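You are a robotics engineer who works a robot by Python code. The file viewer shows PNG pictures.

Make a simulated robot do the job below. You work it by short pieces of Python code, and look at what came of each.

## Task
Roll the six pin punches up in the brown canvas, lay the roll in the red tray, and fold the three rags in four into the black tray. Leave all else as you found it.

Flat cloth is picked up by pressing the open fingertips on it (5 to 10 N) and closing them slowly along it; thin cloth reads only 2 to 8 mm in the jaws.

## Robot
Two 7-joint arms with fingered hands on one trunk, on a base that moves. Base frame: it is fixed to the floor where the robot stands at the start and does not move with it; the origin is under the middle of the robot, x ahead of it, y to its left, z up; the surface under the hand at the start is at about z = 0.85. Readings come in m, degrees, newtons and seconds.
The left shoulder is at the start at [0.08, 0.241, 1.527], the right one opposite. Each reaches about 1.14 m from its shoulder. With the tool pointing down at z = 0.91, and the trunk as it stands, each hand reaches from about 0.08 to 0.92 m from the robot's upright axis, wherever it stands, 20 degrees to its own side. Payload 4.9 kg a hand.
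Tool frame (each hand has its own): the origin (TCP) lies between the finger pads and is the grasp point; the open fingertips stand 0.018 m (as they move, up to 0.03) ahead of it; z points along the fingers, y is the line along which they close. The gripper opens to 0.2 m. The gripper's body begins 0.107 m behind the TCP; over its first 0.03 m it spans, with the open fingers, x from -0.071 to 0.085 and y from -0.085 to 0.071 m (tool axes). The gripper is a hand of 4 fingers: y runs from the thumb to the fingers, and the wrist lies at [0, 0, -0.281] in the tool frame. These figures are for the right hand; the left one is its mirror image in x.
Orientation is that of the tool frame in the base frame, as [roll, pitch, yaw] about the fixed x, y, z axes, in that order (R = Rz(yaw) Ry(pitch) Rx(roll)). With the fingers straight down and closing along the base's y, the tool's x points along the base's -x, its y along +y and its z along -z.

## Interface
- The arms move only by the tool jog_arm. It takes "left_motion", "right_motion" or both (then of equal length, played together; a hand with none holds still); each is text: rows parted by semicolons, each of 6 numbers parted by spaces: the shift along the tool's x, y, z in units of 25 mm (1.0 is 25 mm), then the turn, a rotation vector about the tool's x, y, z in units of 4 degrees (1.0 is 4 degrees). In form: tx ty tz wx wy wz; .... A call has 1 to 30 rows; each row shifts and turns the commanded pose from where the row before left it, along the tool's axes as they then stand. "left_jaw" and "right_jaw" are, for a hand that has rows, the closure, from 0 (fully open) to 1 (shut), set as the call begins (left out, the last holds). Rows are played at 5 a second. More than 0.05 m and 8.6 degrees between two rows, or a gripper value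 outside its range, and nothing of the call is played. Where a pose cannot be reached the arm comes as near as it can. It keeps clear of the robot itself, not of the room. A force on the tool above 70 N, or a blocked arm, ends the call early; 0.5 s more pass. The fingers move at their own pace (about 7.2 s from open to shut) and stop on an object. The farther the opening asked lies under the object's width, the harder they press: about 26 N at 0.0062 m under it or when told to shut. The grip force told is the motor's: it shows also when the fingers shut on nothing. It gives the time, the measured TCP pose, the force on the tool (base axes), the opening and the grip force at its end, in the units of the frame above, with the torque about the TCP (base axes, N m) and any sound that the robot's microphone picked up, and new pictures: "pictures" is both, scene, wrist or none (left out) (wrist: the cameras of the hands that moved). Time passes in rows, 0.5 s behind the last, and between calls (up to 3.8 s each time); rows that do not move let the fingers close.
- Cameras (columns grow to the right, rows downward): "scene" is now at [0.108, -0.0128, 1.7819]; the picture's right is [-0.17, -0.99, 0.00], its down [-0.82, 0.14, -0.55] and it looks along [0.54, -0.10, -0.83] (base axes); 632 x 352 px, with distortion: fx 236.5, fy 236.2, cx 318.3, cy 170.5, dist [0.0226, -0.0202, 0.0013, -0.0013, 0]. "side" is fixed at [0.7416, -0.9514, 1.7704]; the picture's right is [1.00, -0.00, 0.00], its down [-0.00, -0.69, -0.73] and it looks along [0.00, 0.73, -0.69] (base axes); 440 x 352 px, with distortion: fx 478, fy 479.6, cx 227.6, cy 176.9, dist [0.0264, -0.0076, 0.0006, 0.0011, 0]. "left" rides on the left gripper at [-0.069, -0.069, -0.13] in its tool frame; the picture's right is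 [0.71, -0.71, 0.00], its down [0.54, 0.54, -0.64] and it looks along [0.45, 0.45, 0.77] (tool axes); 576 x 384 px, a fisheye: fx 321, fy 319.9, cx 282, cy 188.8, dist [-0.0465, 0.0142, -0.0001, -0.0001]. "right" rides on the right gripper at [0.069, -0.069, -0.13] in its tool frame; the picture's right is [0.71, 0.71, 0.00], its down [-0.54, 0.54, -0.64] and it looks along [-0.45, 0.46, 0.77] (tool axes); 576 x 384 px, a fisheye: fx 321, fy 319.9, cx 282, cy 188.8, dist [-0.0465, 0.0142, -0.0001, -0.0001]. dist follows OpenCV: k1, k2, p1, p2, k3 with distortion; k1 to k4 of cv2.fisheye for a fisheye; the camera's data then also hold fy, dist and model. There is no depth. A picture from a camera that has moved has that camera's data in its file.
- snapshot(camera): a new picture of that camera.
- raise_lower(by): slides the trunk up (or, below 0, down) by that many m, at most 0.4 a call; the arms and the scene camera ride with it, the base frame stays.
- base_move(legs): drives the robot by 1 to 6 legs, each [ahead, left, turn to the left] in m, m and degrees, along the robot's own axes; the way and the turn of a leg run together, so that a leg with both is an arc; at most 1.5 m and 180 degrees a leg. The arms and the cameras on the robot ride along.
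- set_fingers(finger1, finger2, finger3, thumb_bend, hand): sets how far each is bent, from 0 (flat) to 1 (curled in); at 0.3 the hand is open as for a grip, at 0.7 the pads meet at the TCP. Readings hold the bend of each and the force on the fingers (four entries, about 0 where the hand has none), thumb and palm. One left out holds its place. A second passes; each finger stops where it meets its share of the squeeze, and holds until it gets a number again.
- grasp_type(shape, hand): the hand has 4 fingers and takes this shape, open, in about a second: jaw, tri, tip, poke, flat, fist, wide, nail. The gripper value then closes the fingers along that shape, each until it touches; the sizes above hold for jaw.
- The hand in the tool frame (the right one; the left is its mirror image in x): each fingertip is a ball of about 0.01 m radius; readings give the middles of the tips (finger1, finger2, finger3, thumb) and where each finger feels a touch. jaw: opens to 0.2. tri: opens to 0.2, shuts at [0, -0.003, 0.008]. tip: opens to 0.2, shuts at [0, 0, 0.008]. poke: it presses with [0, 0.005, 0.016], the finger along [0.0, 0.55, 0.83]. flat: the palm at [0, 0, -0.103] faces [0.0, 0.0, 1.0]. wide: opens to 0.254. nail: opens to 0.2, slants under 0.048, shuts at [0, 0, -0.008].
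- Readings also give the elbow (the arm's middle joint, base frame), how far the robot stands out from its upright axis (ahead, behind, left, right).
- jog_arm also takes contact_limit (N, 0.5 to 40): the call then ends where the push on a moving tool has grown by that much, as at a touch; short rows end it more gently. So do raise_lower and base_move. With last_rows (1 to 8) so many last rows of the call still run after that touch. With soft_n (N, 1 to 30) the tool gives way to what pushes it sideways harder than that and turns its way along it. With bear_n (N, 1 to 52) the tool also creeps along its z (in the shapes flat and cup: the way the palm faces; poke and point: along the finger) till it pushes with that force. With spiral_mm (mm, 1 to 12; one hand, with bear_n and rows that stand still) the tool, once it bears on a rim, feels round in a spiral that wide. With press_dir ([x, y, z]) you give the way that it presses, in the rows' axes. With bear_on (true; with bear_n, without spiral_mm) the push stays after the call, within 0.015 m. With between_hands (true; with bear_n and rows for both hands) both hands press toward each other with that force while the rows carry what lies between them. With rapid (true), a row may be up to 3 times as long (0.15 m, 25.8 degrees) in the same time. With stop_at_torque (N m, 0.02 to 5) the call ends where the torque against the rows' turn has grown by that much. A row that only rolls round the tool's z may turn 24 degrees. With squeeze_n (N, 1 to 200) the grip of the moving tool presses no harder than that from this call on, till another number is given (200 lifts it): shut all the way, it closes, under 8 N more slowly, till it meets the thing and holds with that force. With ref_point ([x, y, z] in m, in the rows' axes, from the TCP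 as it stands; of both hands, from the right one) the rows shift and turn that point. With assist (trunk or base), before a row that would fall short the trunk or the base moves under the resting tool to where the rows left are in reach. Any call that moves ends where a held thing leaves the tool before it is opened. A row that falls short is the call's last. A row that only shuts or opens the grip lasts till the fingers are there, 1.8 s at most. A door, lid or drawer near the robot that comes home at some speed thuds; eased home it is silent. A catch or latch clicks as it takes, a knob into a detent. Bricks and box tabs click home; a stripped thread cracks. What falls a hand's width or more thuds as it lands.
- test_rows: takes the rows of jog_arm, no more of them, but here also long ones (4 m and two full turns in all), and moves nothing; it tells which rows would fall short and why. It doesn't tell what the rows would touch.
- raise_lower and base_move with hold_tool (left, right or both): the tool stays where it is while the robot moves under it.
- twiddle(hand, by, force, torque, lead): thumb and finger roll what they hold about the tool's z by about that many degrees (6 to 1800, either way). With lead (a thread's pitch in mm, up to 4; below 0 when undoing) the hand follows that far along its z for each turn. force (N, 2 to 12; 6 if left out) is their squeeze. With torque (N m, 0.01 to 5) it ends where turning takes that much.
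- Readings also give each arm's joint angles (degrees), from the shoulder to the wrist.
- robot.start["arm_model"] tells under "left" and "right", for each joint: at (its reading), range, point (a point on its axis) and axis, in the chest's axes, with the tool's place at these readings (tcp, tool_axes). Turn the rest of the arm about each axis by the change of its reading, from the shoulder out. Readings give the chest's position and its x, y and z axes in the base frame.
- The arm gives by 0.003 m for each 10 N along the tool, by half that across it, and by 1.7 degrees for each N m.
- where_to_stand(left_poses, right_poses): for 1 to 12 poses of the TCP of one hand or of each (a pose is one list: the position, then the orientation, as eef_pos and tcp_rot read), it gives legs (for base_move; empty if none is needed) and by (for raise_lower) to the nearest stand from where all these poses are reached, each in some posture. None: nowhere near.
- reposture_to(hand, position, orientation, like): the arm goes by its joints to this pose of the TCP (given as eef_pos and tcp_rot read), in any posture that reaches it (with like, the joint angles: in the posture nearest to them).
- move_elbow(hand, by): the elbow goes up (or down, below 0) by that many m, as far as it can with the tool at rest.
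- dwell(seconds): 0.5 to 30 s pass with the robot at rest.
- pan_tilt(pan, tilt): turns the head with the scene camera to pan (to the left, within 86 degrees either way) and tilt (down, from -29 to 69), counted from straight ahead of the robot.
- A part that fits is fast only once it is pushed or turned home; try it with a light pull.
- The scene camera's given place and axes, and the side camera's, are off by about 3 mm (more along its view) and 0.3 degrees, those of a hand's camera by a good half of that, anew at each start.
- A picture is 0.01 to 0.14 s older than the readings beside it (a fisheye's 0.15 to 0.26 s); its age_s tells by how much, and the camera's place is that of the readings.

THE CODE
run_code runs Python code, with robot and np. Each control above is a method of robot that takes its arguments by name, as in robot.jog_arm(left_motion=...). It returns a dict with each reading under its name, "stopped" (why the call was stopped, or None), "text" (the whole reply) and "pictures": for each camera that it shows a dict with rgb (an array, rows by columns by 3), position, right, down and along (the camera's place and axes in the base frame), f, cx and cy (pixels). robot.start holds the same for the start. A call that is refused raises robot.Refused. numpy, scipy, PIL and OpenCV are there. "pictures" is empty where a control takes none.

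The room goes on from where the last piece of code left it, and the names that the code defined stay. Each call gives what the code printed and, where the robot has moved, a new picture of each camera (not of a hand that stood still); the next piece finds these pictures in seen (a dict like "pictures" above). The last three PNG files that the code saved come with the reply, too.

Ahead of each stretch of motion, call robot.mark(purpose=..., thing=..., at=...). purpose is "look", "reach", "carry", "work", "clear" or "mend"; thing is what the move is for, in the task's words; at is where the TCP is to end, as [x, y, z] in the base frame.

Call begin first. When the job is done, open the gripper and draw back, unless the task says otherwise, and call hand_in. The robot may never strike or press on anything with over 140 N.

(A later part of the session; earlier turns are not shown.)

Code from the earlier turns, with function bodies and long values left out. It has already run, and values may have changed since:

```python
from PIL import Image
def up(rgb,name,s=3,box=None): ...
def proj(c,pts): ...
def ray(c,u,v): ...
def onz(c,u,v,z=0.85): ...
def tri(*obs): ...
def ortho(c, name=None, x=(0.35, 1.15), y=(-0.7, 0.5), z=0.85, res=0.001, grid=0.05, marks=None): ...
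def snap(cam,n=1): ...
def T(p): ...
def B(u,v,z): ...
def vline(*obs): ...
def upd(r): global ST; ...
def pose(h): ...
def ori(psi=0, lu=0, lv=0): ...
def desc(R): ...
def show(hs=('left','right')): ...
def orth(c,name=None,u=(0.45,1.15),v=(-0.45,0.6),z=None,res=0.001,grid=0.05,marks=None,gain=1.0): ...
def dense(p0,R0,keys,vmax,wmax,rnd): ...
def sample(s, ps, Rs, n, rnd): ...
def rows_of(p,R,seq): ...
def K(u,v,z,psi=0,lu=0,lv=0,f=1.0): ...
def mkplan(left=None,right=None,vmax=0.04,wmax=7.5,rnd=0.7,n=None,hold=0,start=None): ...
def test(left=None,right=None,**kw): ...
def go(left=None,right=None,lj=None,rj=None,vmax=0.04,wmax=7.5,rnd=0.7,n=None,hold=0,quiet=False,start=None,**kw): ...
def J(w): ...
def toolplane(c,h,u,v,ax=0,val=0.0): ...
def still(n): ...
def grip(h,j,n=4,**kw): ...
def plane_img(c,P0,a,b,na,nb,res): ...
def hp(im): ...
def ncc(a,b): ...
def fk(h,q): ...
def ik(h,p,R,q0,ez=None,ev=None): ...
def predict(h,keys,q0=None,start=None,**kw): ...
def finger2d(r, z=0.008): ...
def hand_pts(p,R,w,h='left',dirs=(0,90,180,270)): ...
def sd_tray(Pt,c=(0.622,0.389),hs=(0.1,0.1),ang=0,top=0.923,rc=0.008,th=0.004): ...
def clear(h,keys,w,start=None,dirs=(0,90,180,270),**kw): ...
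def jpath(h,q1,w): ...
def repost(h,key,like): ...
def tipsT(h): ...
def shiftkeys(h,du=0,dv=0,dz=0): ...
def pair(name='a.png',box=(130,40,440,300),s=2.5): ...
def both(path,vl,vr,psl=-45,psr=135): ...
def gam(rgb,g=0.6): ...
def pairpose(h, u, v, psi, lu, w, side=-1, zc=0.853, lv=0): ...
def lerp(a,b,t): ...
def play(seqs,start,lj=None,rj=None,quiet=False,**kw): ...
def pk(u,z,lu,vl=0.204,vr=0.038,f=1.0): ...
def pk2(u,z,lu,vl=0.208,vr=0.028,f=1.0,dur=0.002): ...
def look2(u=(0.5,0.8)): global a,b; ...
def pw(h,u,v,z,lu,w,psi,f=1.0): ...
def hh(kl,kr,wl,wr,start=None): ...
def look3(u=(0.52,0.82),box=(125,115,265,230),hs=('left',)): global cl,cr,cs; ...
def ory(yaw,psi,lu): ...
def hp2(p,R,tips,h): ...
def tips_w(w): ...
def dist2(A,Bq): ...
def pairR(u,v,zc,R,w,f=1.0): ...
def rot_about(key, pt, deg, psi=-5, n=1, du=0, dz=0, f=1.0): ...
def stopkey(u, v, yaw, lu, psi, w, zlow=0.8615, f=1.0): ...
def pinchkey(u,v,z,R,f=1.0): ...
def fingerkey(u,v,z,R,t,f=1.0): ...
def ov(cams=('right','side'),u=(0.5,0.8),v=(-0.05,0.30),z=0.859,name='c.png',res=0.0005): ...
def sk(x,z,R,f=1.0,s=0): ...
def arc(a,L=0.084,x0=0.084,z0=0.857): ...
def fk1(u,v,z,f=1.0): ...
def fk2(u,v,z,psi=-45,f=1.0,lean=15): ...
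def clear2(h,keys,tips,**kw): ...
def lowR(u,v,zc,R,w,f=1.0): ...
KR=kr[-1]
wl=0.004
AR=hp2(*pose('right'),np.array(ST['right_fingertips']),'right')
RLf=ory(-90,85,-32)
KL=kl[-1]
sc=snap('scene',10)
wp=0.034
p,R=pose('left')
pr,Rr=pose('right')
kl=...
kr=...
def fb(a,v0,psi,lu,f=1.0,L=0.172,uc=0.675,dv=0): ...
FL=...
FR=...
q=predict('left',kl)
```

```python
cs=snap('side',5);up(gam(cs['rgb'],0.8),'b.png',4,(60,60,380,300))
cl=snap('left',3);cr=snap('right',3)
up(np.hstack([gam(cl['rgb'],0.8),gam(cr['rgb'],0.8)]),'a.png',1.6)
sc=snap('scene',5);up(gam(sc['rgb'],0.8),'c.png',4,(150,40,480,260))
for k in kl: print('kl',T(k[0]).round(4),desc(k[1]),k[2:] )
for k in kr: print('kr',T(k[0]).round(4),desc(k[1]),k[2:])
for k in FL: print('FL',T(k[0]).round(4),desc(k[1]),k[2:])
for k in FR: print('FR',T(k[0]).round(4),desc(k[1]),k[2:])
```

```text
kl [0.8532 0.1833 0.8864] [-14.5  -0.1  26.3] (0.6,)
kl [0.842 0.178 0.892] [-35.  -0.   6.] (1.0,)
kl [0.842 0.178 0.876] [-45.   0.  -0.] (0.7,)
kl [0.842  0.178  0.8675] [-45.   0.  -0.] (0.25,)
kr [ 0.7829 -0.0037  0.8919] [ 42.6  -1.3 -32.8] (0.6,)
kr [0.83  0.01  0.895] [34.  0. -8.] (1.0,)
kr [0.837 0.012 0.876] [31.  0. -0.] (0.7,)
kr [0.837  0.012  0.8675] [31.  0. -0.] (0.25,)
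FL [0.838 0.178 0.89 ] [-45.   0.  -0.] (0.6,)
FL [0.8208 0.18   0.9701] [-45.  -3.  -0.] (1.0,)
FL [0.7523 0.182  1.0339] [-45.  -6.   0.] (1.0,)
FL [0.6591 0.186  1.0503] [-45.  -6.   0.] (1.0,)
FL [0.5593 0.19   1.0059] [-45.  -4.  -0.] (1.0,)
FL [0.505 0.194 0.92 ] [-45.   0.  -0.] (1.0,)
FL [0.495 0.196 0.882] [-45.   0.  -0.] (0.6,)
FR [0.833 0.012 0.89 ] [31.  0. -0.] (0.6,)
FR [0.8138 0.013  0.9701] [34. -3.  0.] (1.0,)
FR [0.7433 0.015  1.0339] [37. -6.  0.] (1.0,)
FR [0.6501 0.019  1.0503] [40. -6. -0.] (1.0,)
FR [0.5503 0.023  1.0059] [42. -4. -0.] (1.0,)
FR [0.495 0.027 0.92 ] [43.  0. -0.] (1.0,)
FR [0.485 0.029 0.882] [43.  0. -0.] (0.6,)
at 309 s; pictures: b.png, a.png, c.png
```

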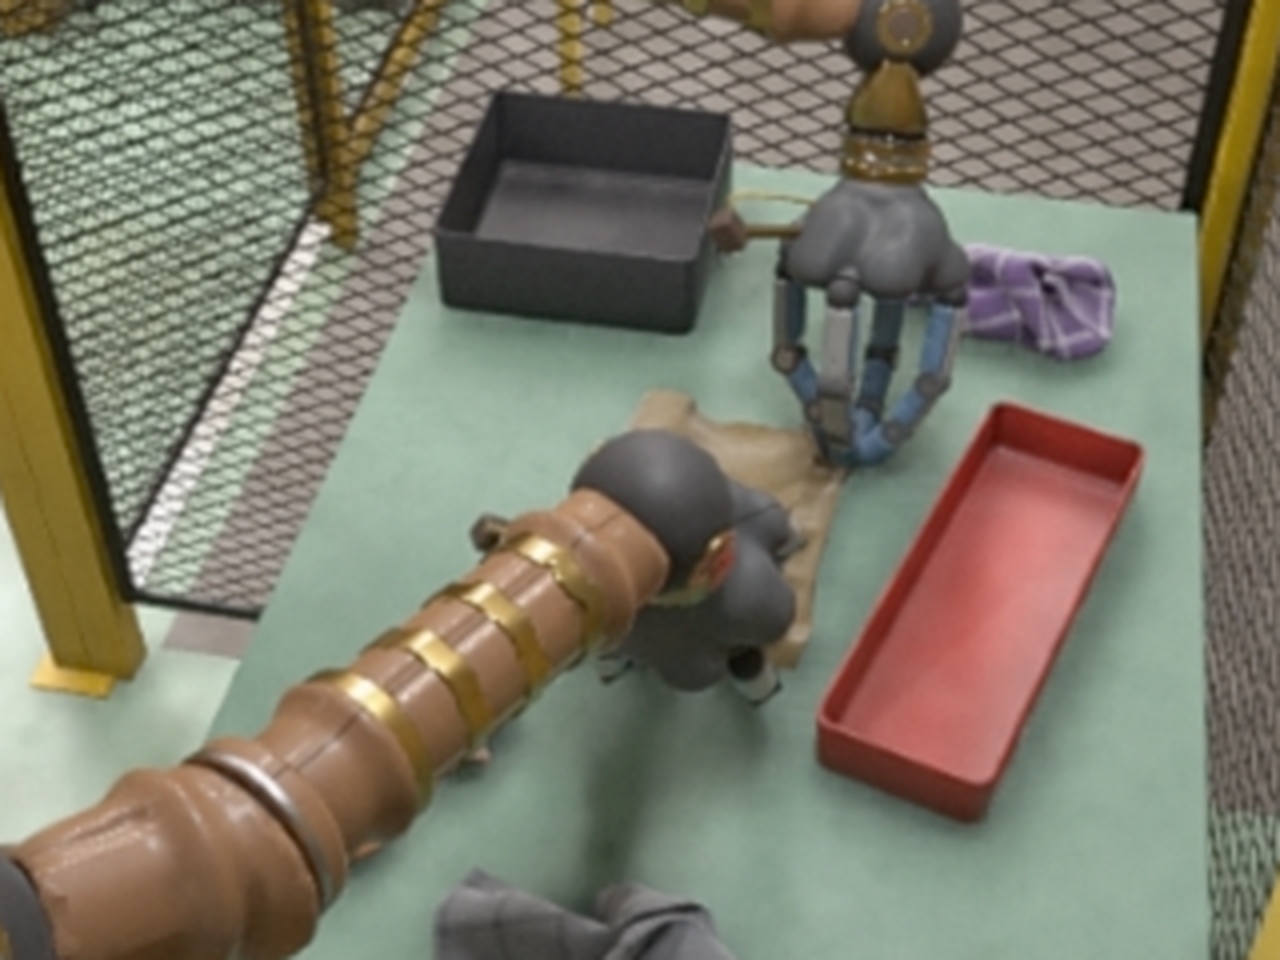

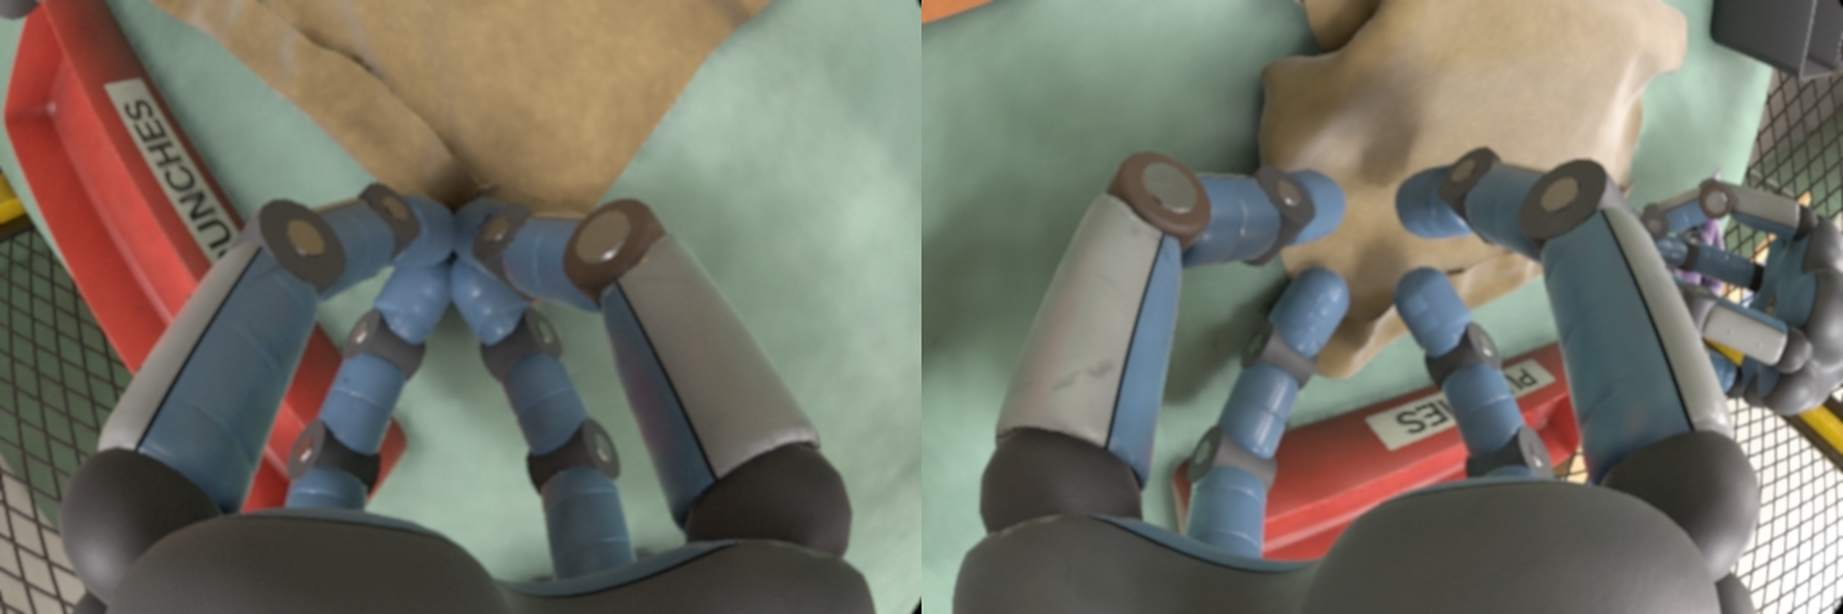

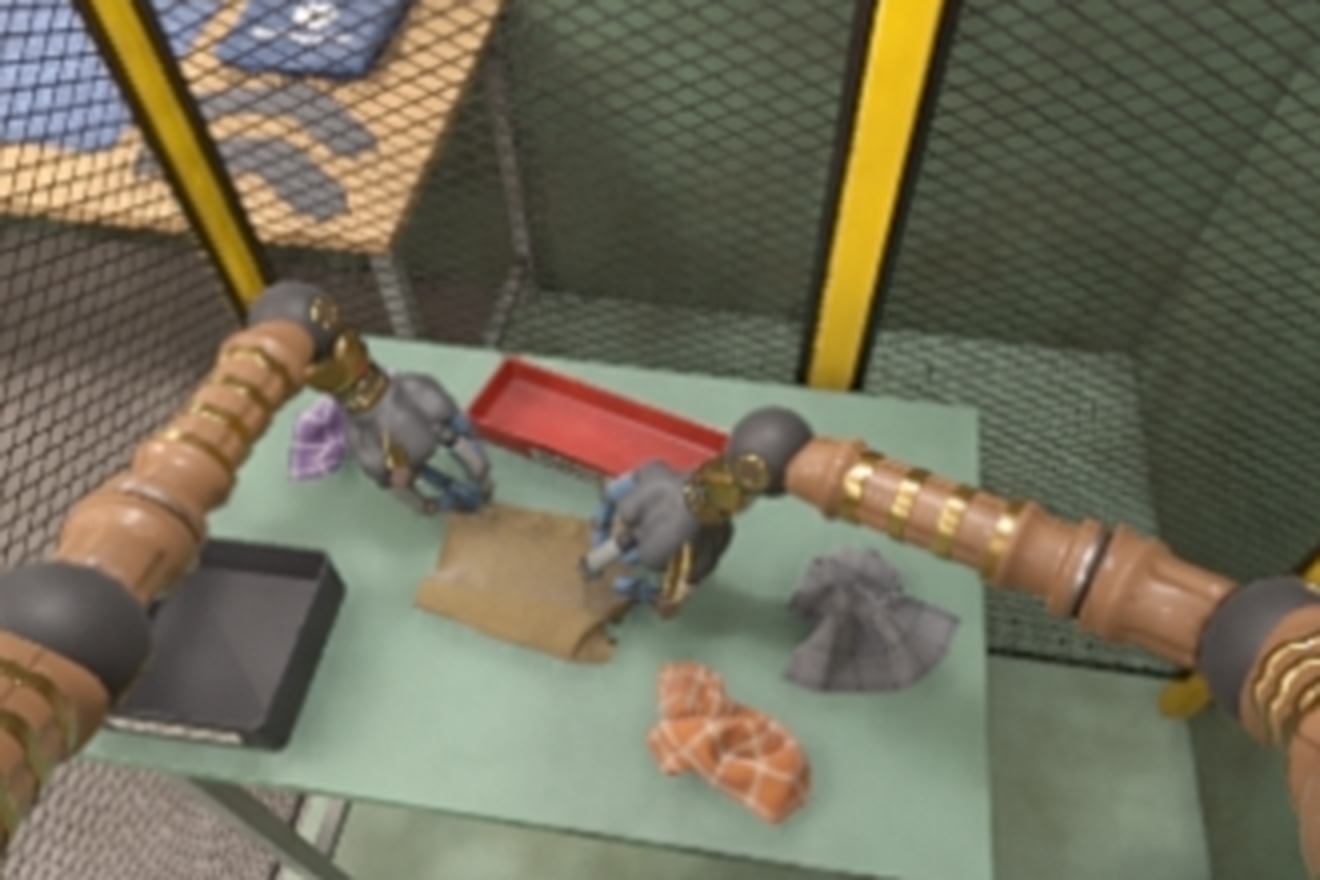

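```python
cc=ov(('left','right','side'),u=(0.62,0.95),v=(-0.08,0.26),z=0.856,res=0.0006)
st={'left':KL[:2],'right':KR[:2]}
for u_,v_,ps in [(0.829,0.012,31),(0.831,0.015,31),(0.833,0.018,31),(0.830,0.012,38)]:
    kr2=[kr[0],K(u_-0.006,v_-0.002,0.895,34,0,-8),K(u_,v_,0.876,ps,f=0.7),K(u_,v_,0.8675,ps,f=0.25)]
    print(u_,v_,ps);clear('right',kr2,wp,start=st);hh(kl,kr2,wp,wp,st)
```

```text
0.829 0.012 31
right clearance mm black,red,table,lfence,bfence [220.1   3.6  -2.  482.3 230.3] at rows [8 8 8 8 8]
hand-hand mm [102.  98.  91.  84.  64.  49.  40.  36.  35.  35.]
0.831 0.015 31
right clearance mm black,red,table,lfence,bfence [218.    2.5  -2.  479.3 228.3] at rows [8 8 8 8 8]
hand-hand mm [102.  98.  90.  82.  61.  45.  37.  33.  32.  32.]
0.833 0.018 31
right clearance mm black,red,table,lfence,bfence [215.9   1.4  -2.  476.3 226.3] at rows [8 8 8 8 8]
hand-hand mm [102.  97.  90.  81.  59.  42.  34.  30.  29.  29.]
0.83 0.012 38
right clearance mm black,red,table,lfence,bfence [222.7  -1.8  -2.  487.  234. ] at rows [8 8 8 8 8]
hand-hand mm [102.  98.  91.  84.  63.  49.  42.  40.  40.  40.]
at 309 s; pictures: c.png
```

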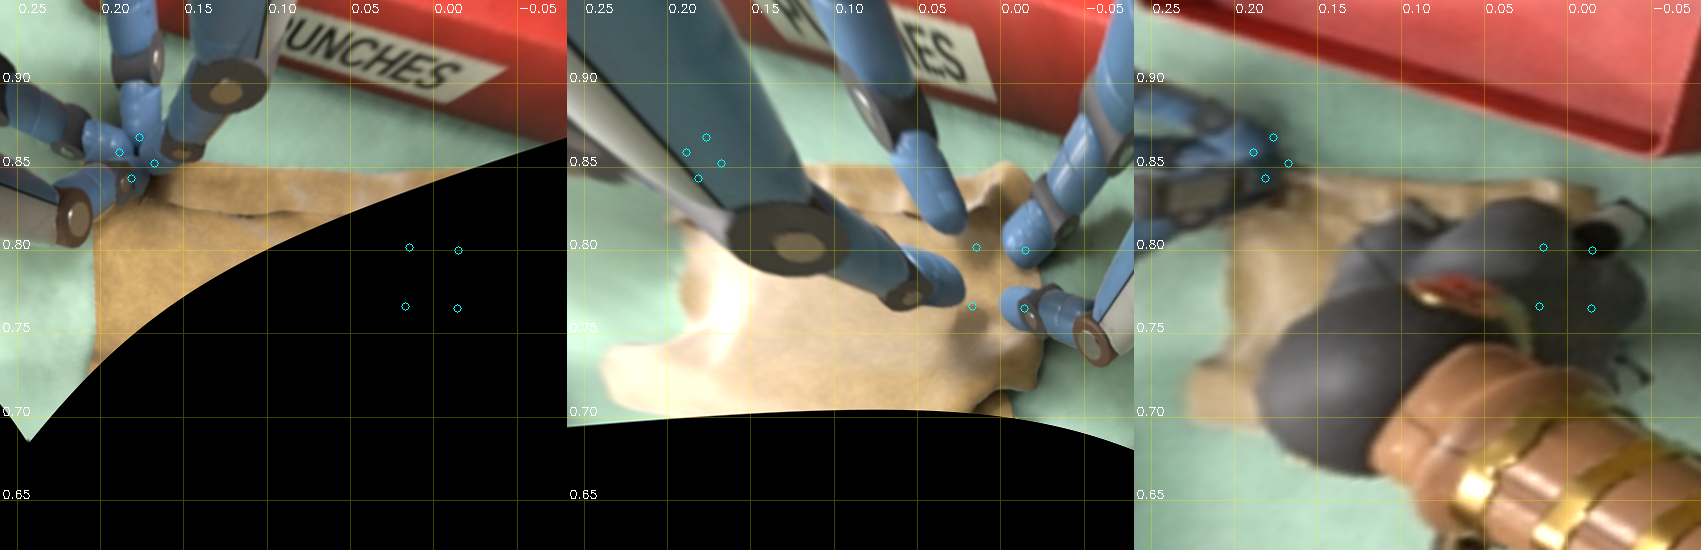

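```python
kl=[kl[0],K(0.839,0.178,0.892,-35,0,6),K(0.838,0.178,0.876,-45,f=0.7),K(0.838,0.178,0.8675,-45,f=0.25)]
kr=[kr[0],K(0.823,0.010,0.895,34,0,-8),K(0.829,0.012,0.876,31,f=0.7),K(0.829,0.012,0.8675,31,f=0.25)]
clear('left',kl,wp,start=st);clear('right',kr,wp,start=st)
robot.mark(purpose='mend',thing='brown canvas',at=list(map(float,kl[-1][0])))
r=go(left=kl,right=kr,lj=J(wp),rj=J(wp),start=st,hold=1)
print(tipsT('left'),tipsT('right'))
cc=ov(('left','right','side'),u=(0.72,0.92),v=(-0.08,0.26),z=0.856,res=0.0006)
```

```text
left clearance mm black,red,table,lfence,bfence [ 82.6  17.6  -2.2 257.9 198.2] at rows [5 0 0 0 0]
right clearance mm black,red,table,lfence,bfence [220.1   3.6  -2.  482.3 230.3] at rows [8 8 8 8 8]
t 312.1 stopped None
left uvz [0.838  0.1786 0.8699] psi,lu,lv [-44.8  -0.2   0.1] F [-1.5, -1.0, 7.1] w 0.0343 grip 0.1 ff [0.0, 0.0, 0.1, 0.1, 0.1, 0.0] 
    elbow [0.4411 0.2855 1.239 ] q [21.9, 48.1, -74.8, 62.3, 46.3, -81.7, -25.1]
right uvz [0.8292 0.0119 0.8696] psi,lu,lv [30.9 -0.1  0.3] F [-1.0, 0.2, 7.0] w 0.0347 grip 0.1 ff [0.0, 0.0, 0.0, 0.1, 0.0, 0.0] 
    elbow [ 0.6724 -0.3555  1.273 ] q [23.7, 55.4, -95.0, 72.6, 57.2, -76.3, 41.8]
    err left [-0.      0.0006  0.0024] 0.3 rows 11
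    err right [ 0.0002 -0.0001  0.0021] 0.33 rows 11
    ["left joints allow a turn about the tool's z of: [150.0, -210.0]", "right joints allow a turn about the tool's z of: [150.0, -220.0]", 'stops so far: 1']
[array([0.8205, 0.1603, 0.8619]), array([0.8578, 0.1602, 0.862 ]), array([0.856 , 0.1965, 0.8618]), array([0.8194, 0.1971, 0.8623])] [array([0.8159, 0.0341, 0.8611]), array([0.8521, 0.0252, 0.8622]), array([ 0.8424, -0.0099,  0.8627]), array([ 0.806 , -0.0025,  0.862 ])]
at 312 s; pictures: scene, right, left, side, c.png
```

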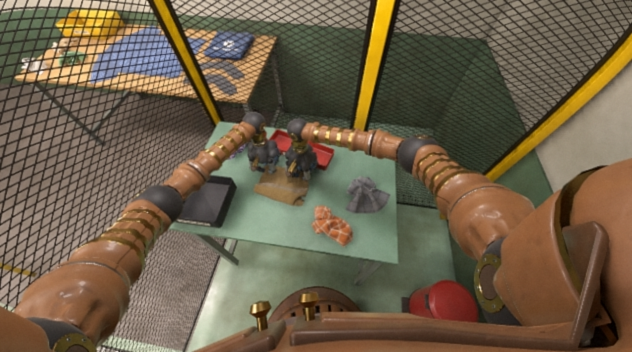

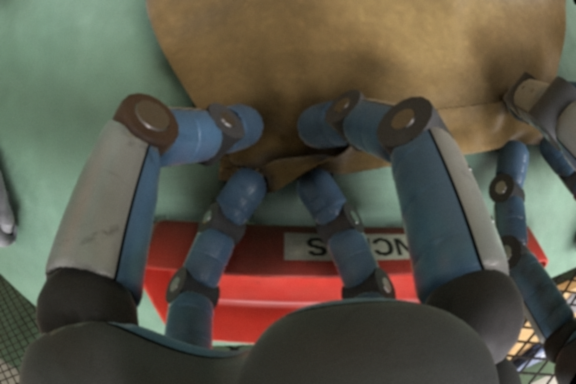

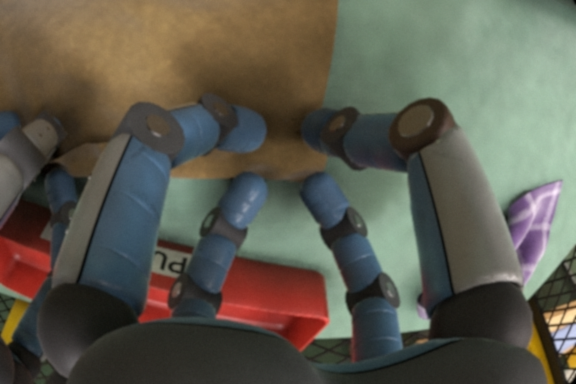

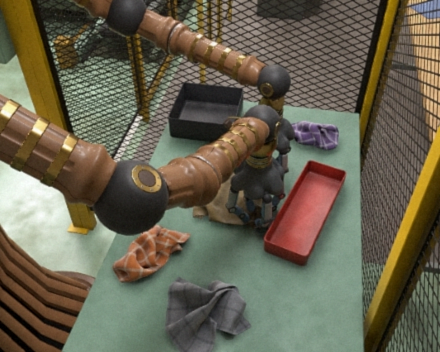

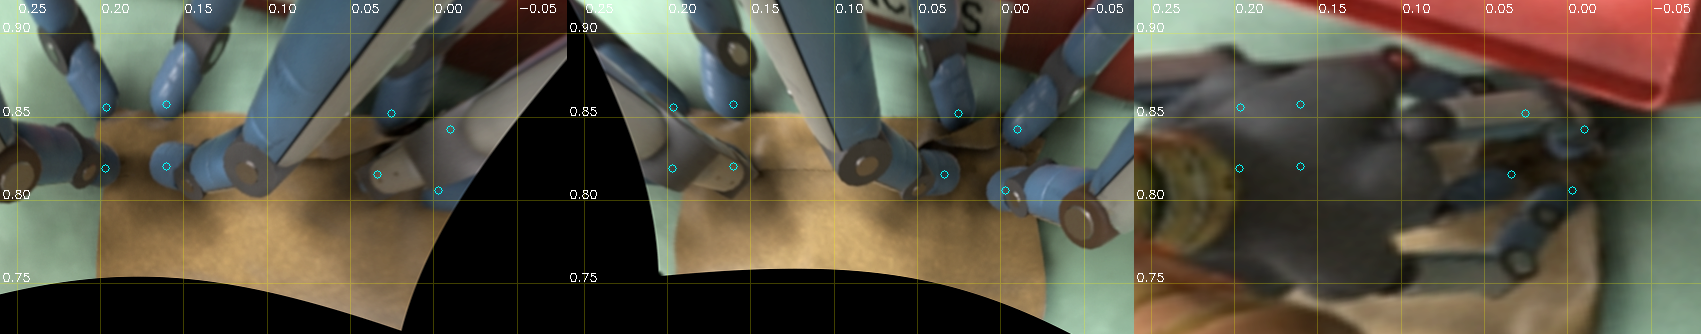

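```python
r=grip(['left','right'],1.0,6,bear_n=7)
cc=ov(('left','right','side'),u=(0.66,0.92),v=(-0.08,0.26),z=0.856,res=0.0006)
```

```text
t 315.4 stopped None
left uvz [0.8393 0.1782 0.8715] psi,lu,lv [-44.8  -0.4   0.1] F [-0.1, -0.7, 7.4] w 0.0 grip 26.0 ff [0.1, 0.0, 0.0, 0.1, 0.1, 0.0] 
    elbow [0.4411 0.2855 1.24  ] q [21.9, 48.1, -74.7, 62.4, 46.4, -81.6, -25.2]
right uvz [0.8297 0.012  0.8715] psi,lu,lv [30.9 -0.2  0.2] F [2.0, 2.5, 7.2] w 0.0 grip 26.1 ff [0.1, 0.0, 0.0, 0.0, 0.1, 0.1] 
    elbow [ 0.6726 -0.3565  1.273 ] q [23.7, 55.4, -94.9, 72.9, 57.1, -76.4, 41.9]
   tips [[-0.0104, 0.0008, 0.0078], [-0.0003, 0.011, 0.0083], [0.0088, 0.0009, 0.0088], [0.0001, -0.0085, 0.0078]]
   tips [[0.012, -0.0007, 0.0079], [-0.0009, 0.0109, 0.01], [-0.0112, -0.0004, 0.0084], [-0.0009, -0.0069, 0.01]]
at 315 s; pictures: scene, right, left, side, c.png
```

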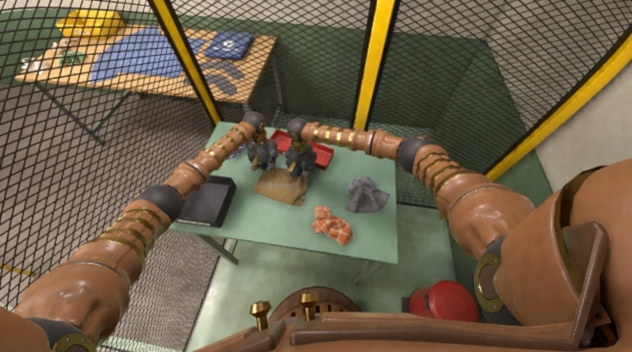

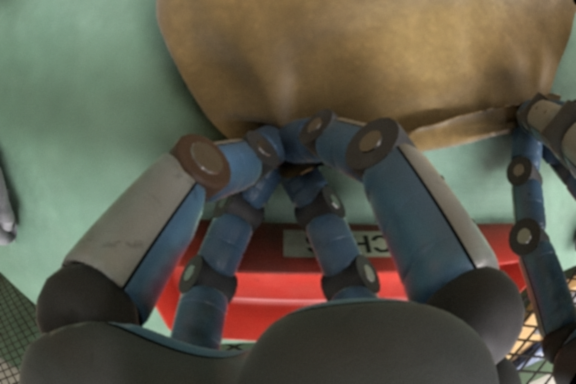

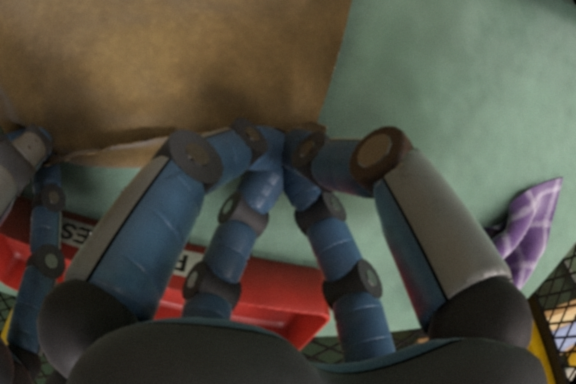

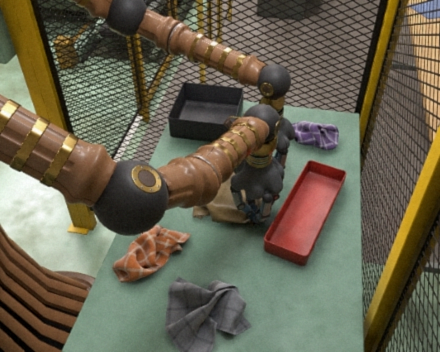

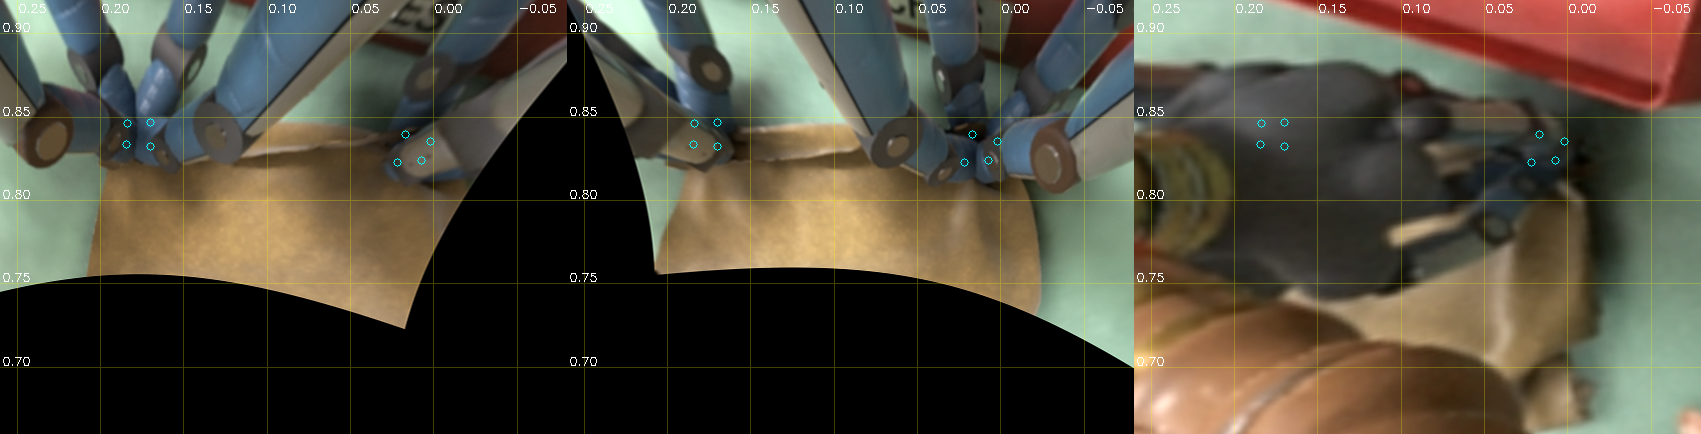

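```python
FL[0]=K(0.837,0.178,0.89,-45,f=0.6);FR[0]=K(0.829,0.012,0.89,31,f=0.6)
robot.mark(purpose='mend',thing='brown canvas',at=list(map(float,FL[-1][0])))
r=go(left=FL[:3],right=FR[:3])
cs=snap('side',4);up(gam(cs['rgb'],0.8),'b.png',6,(140,70,320,260))
```

```text
t 317.2 stopped None
left uvz [0.7514 0.1827 1.0305] psi,lu,lv [-44.7  -5.8  -0.2] F [-1.1, -0.5, -0.5] w 0.0 grip 25.7 ff [0.1, 0.1, 0.0, 0.0, 0.1, 0.0] 
    elbow [0.3543 0.3602 1.225 ] q [41.8, 46.0, -78.6, 101.6, 43.8, -101.1, -14.8]
right uvz [0.7428 0.0156 1.0302] psi,lu,lv [36.8 -5.8  0.2] F [-1.4, 1.1, 0.1] w 0.0 grip 26.3 ff [0.0, 0.1, 0.0, 0.0, 0.0, 0.0] 
    elbow [ 0.6979 -0.4007  1.318 ] q [29.8, 62.2, -95.4, 104.4, 55.7, -92.5, 56.4]
    err left [-0.0009  0.0007 -0.0034] 0.36 rows 7
    err right [-0.0006  0.0006 -0.0037] 0.34 rows 7
    ["left joints allow a turn about the tool's z of: [180.0, -210.0]", "right joints allow a turn about the tool's z of: [140.0, -240.0]", 'stops so far: 1']
at 318 s; pictures: scene, right, left, side, b.png
```

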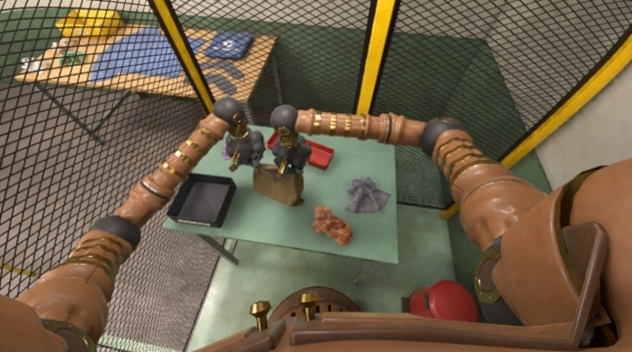

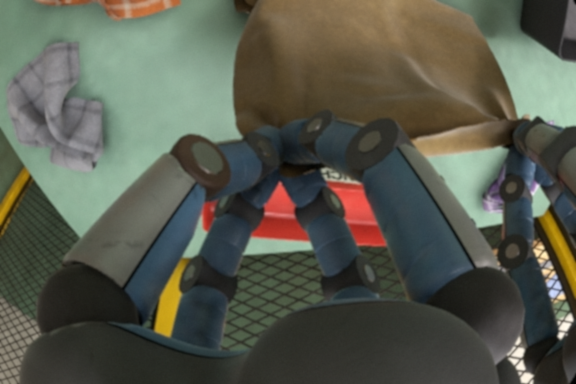

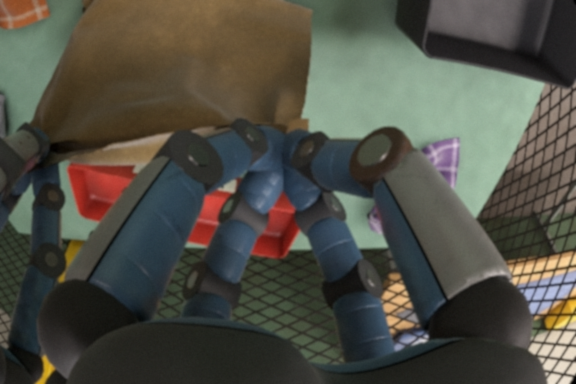

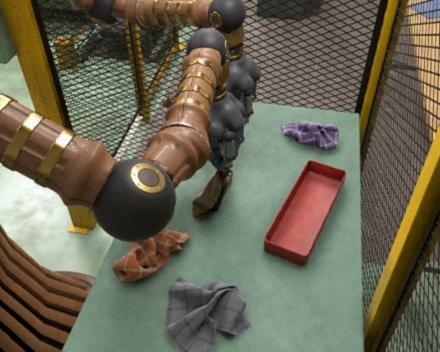

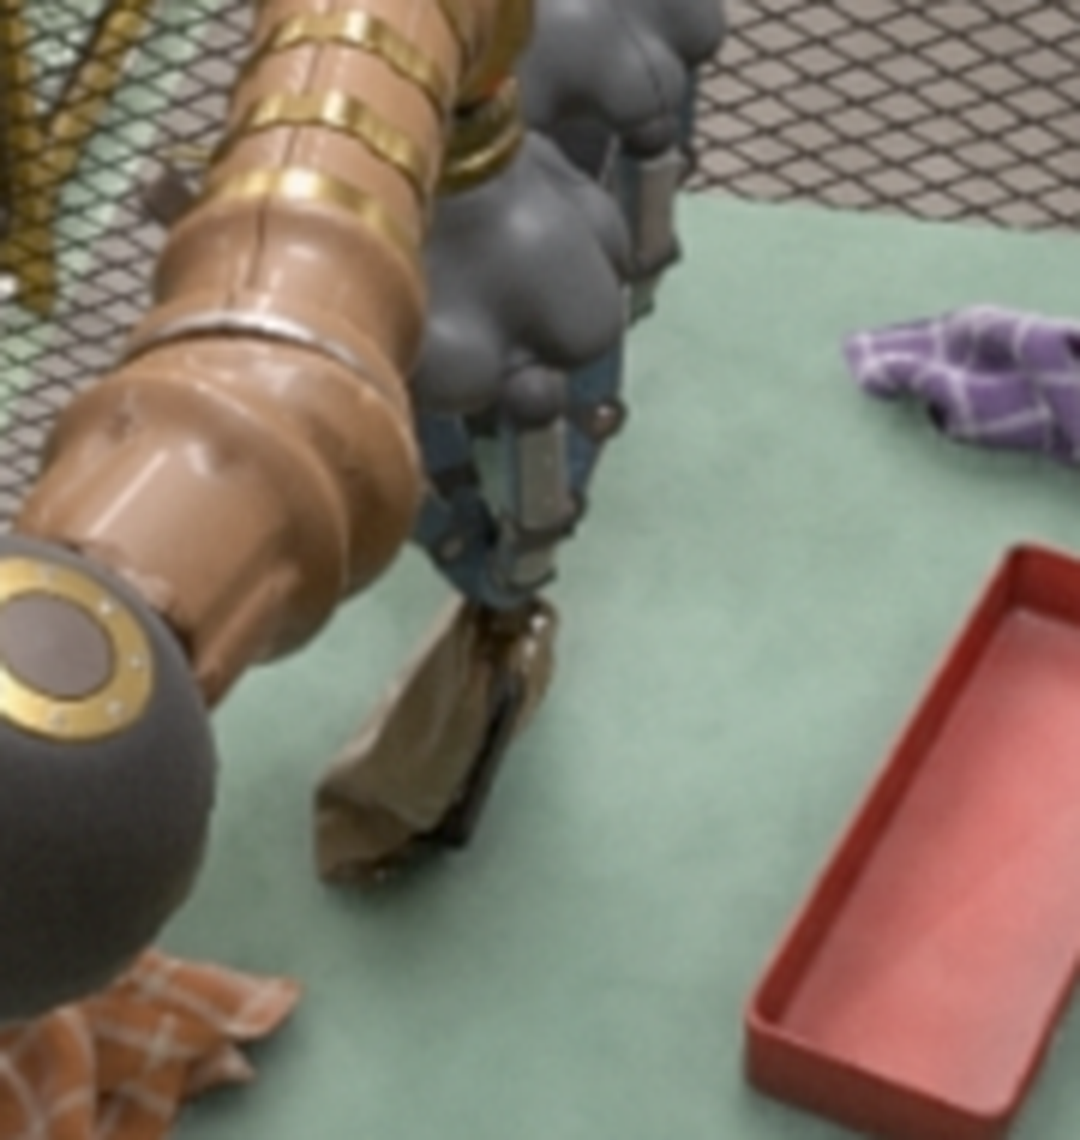

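```python
cs=snap('side',10);up(gam(cs['rgb'],0.6),'b.png',16,(185,160,245,225))
sc=snap('scene',8);up(gam(sc['rgb'],0.7),'a.png',12,(240,150,330,220))
Image.fromarray(orth(cs,None,u=(0.62,0.8),v=(-0.05,0.28),z=0.858,res=0.0004,gain=1.8)).save('c.png')
```

```text
at 318 s; pictures: b.png, a.png, c.png
```

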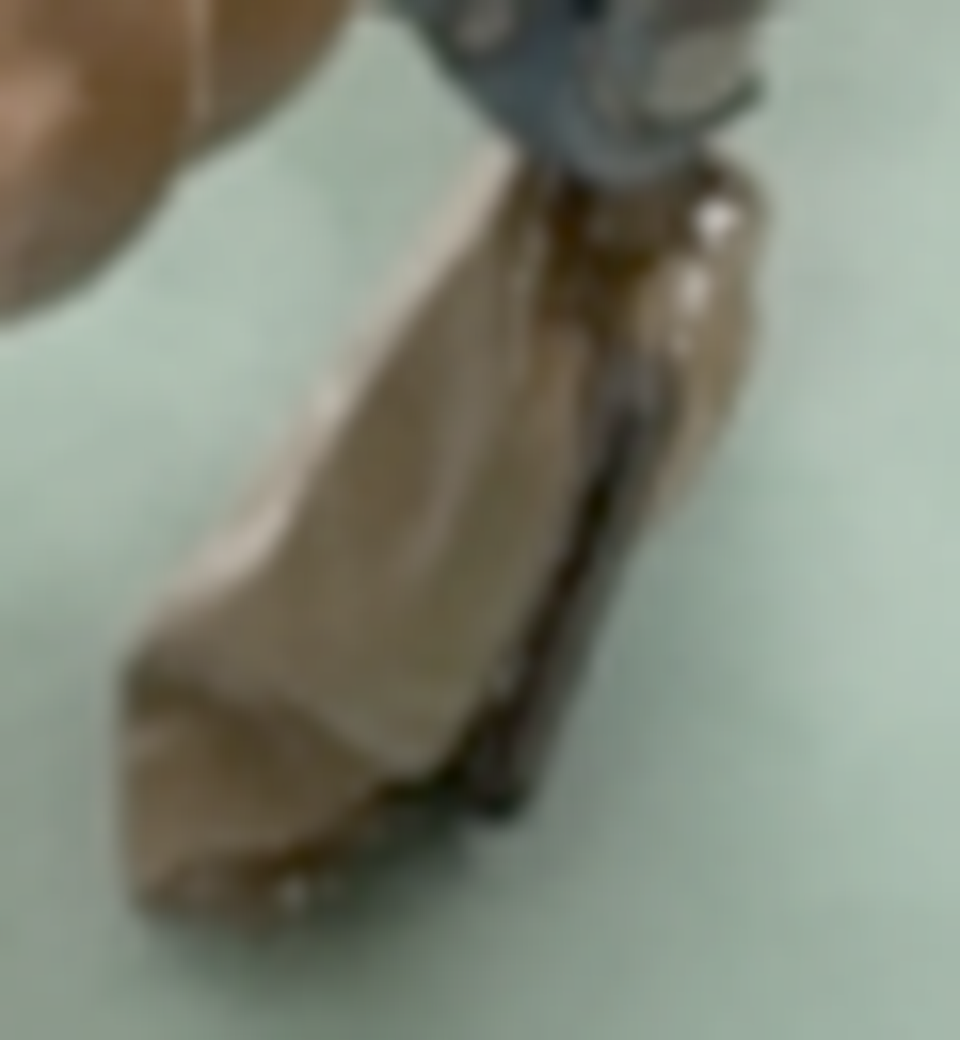

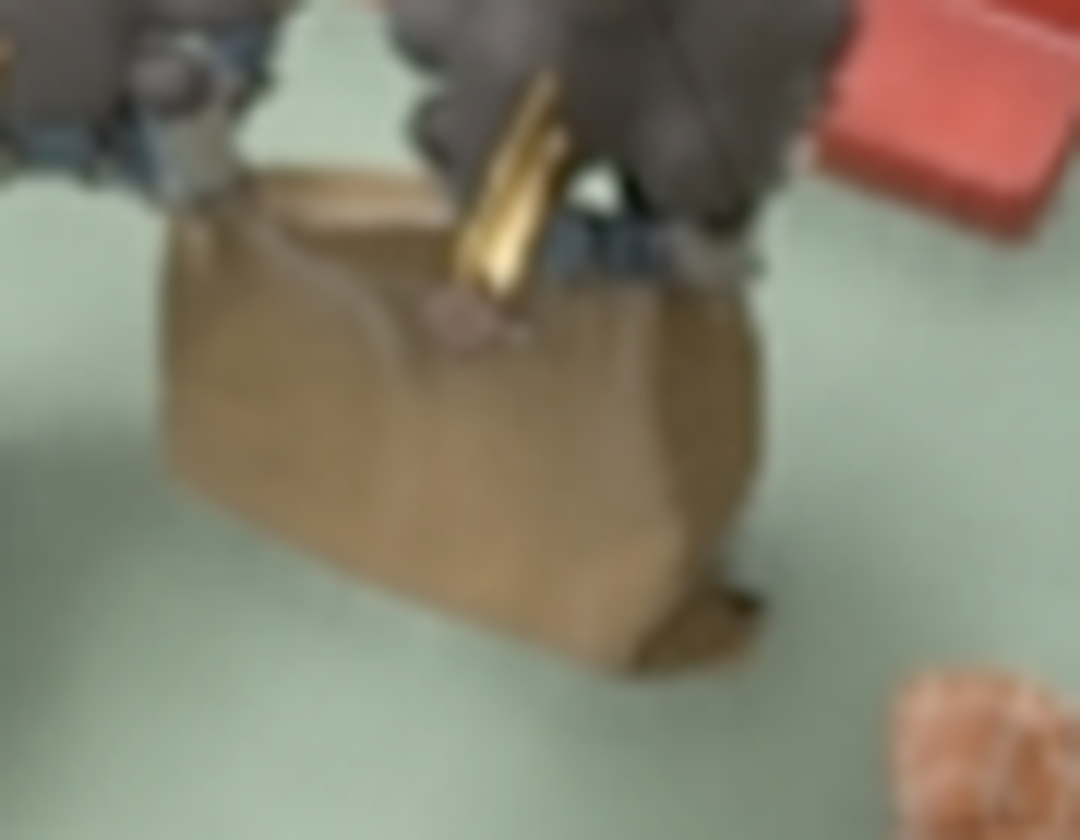

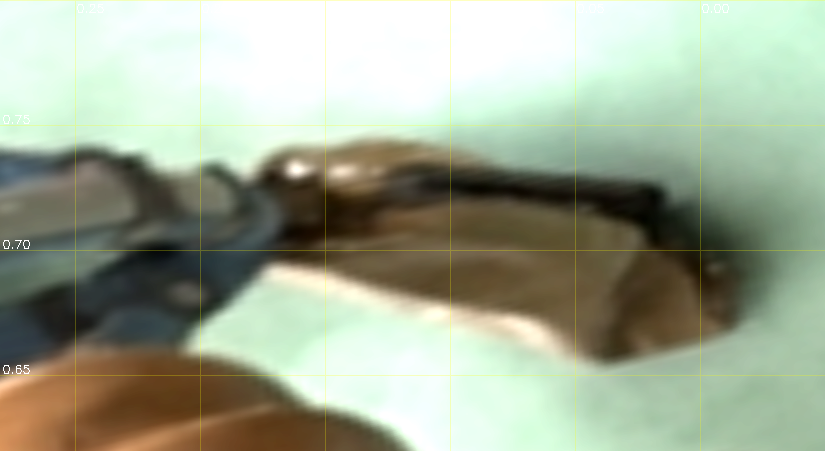

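```python
FL2=[K(0.665,0.186,1.036,-45,-6),K(0.565,0.190,0.998,-45,-4),K(0.508,0.193,0.92,-45),K(0.497,0.194,0.880,-45,f=0.6)]
FR2=[K(0.656,0.019,1.036,40,-6),K(0.556,0.023,0.998,42,-4),K(0.498,0.026,0.92,43),K(0.487,0.027,0.880,43,f=0.6)]
predict('left',FL2);clear('left',FL2,0.0);hh(FL2,FR2,0,0)
r=go(left=FL2,right=FR2,vmax=0.035)
cs=snap('side',6);sc=snap('scene',6)
Image.fromarray(np.hstack([orth(c,None,u=(0.45,0.8),v=(-0.05,0.28),z=0.858,res=0.0005,gain=1.4) for c in (cs,sc)])).save('c.png')
```

```text
left pred elbow v range 0.3622 0.3786 end [0.1252 0.3772 1.1789] q [  85.   41. -123.  118.   34.  -92.  -16.] maxerr 0.0
left clearance mm black,red,table,lfence,bfence [ 41.  214.7  10.5 311.1 343.3] at rows [10  0 10 10  0]
hand-hand mm [42. 43. 44. 45. 45. 46. 46. 46. 46. 46. 46.]
t 321.1 stopped None
left uvz [0.4968 0.1951 0.8811] psi,lu,lv [-45.1  -0.1   0.4] F [0.2, -0.7, 0.4] w 0.0 grip 25.6 ff [0.0, 0.0, 0.0, 0.0, 0.0, 0.0] 
    elbow [0.1363 0.4019 1.2   ] q [81.9, 45.6, -124.0, 119.1, 36.4, -89.2, -11.6]
right uvz [0.4874 0.0257 0.8799] psi,lu,lv [43.1 -0.2 -0.3] F [-0.6, 1.8, 2.8] w 0.0 grip 25.9 ff [0.1, 0.1, 0.0, 0.0, 0.0, 0.0] 
    elbow [ 0.6214 -0.3658  1.212 ] q [25.8, 46.9, -114.4, 110.3, 41.3, -87.1, 70.4]
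    err left [-0.0002  0.0011  0.0011] 0.37 rows 12
    err right [ 0.0004 -0.0013 -0.0001] 0.33 rows 12
    ["left joints allow a turn about the tool's z of: [200.0, -200.0]", "right joints allow a turn about the tool's z of: [140.0, -280.0]", 'stops so far: 1']
at 321 s; pictures: scene, right, left, side, c.png
```

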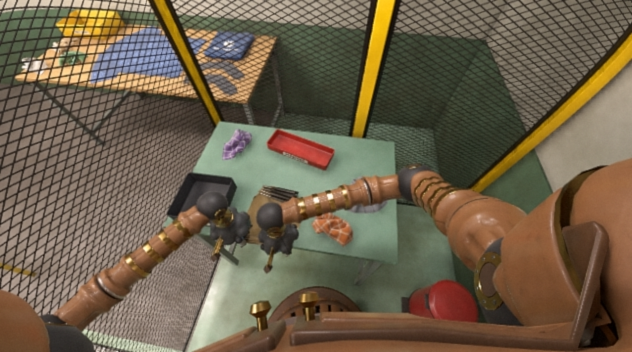

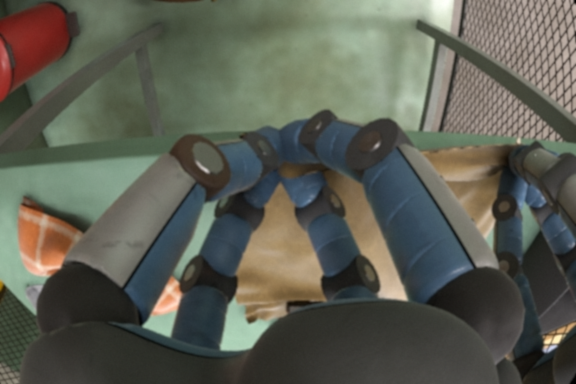

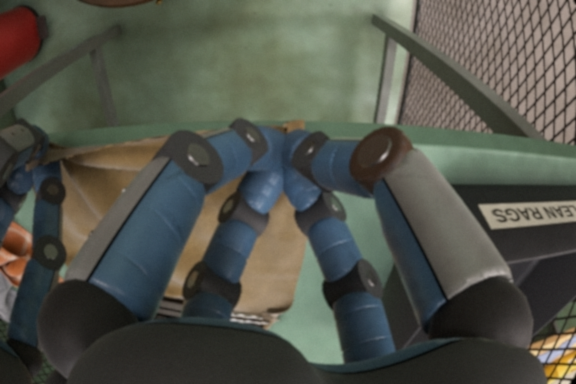

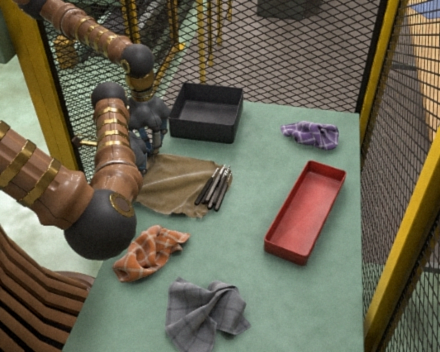

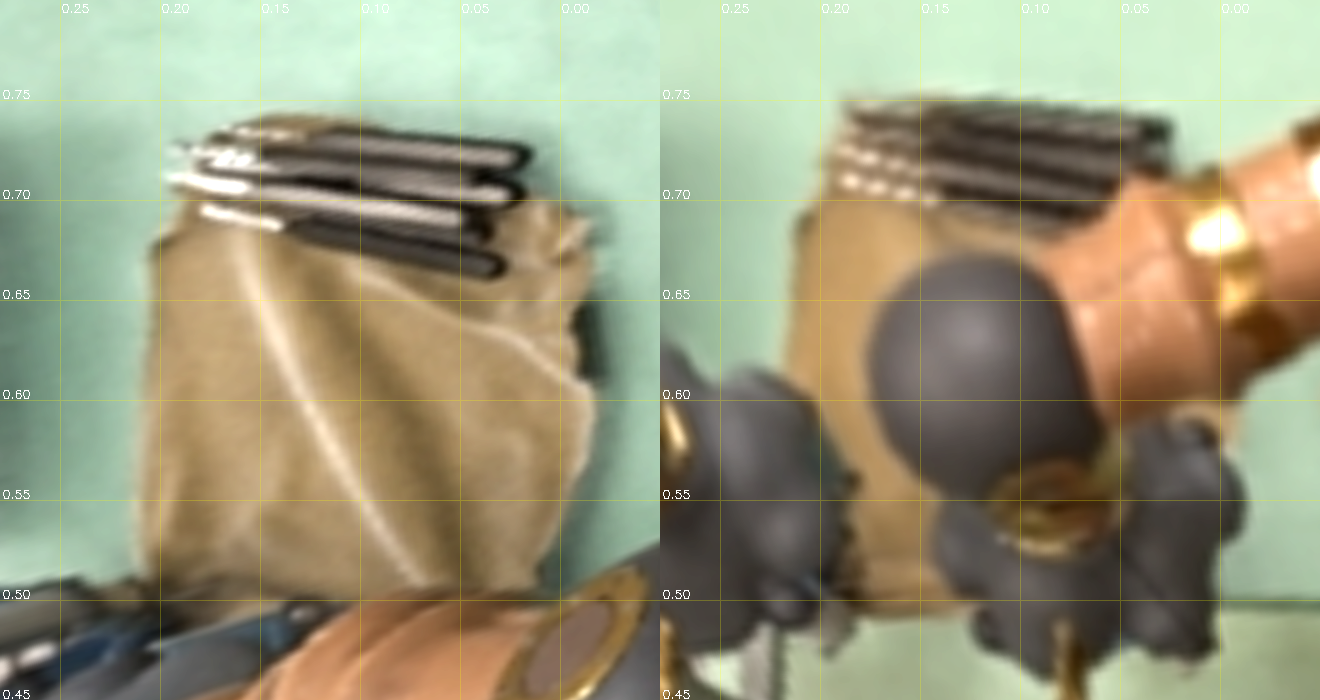

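```python
cs=snap('side',12);up(gam(cs['rgb'],0.7),'b.png',12,(135,140,245,230))
sc=snap('scene',10);up(gam(sc['rgb'],0.7),'a.png',14,(240,175,320,235))
Image.fromarray(orth(cs,None,u=(0.58,0.78),v=(-0.05,0.25),z=0.858,res=0.00025,gain=1.5,grid=0.02)).save('c.png')
```

```text
at 321 s; pictures: b.png, a.png, c.png
```

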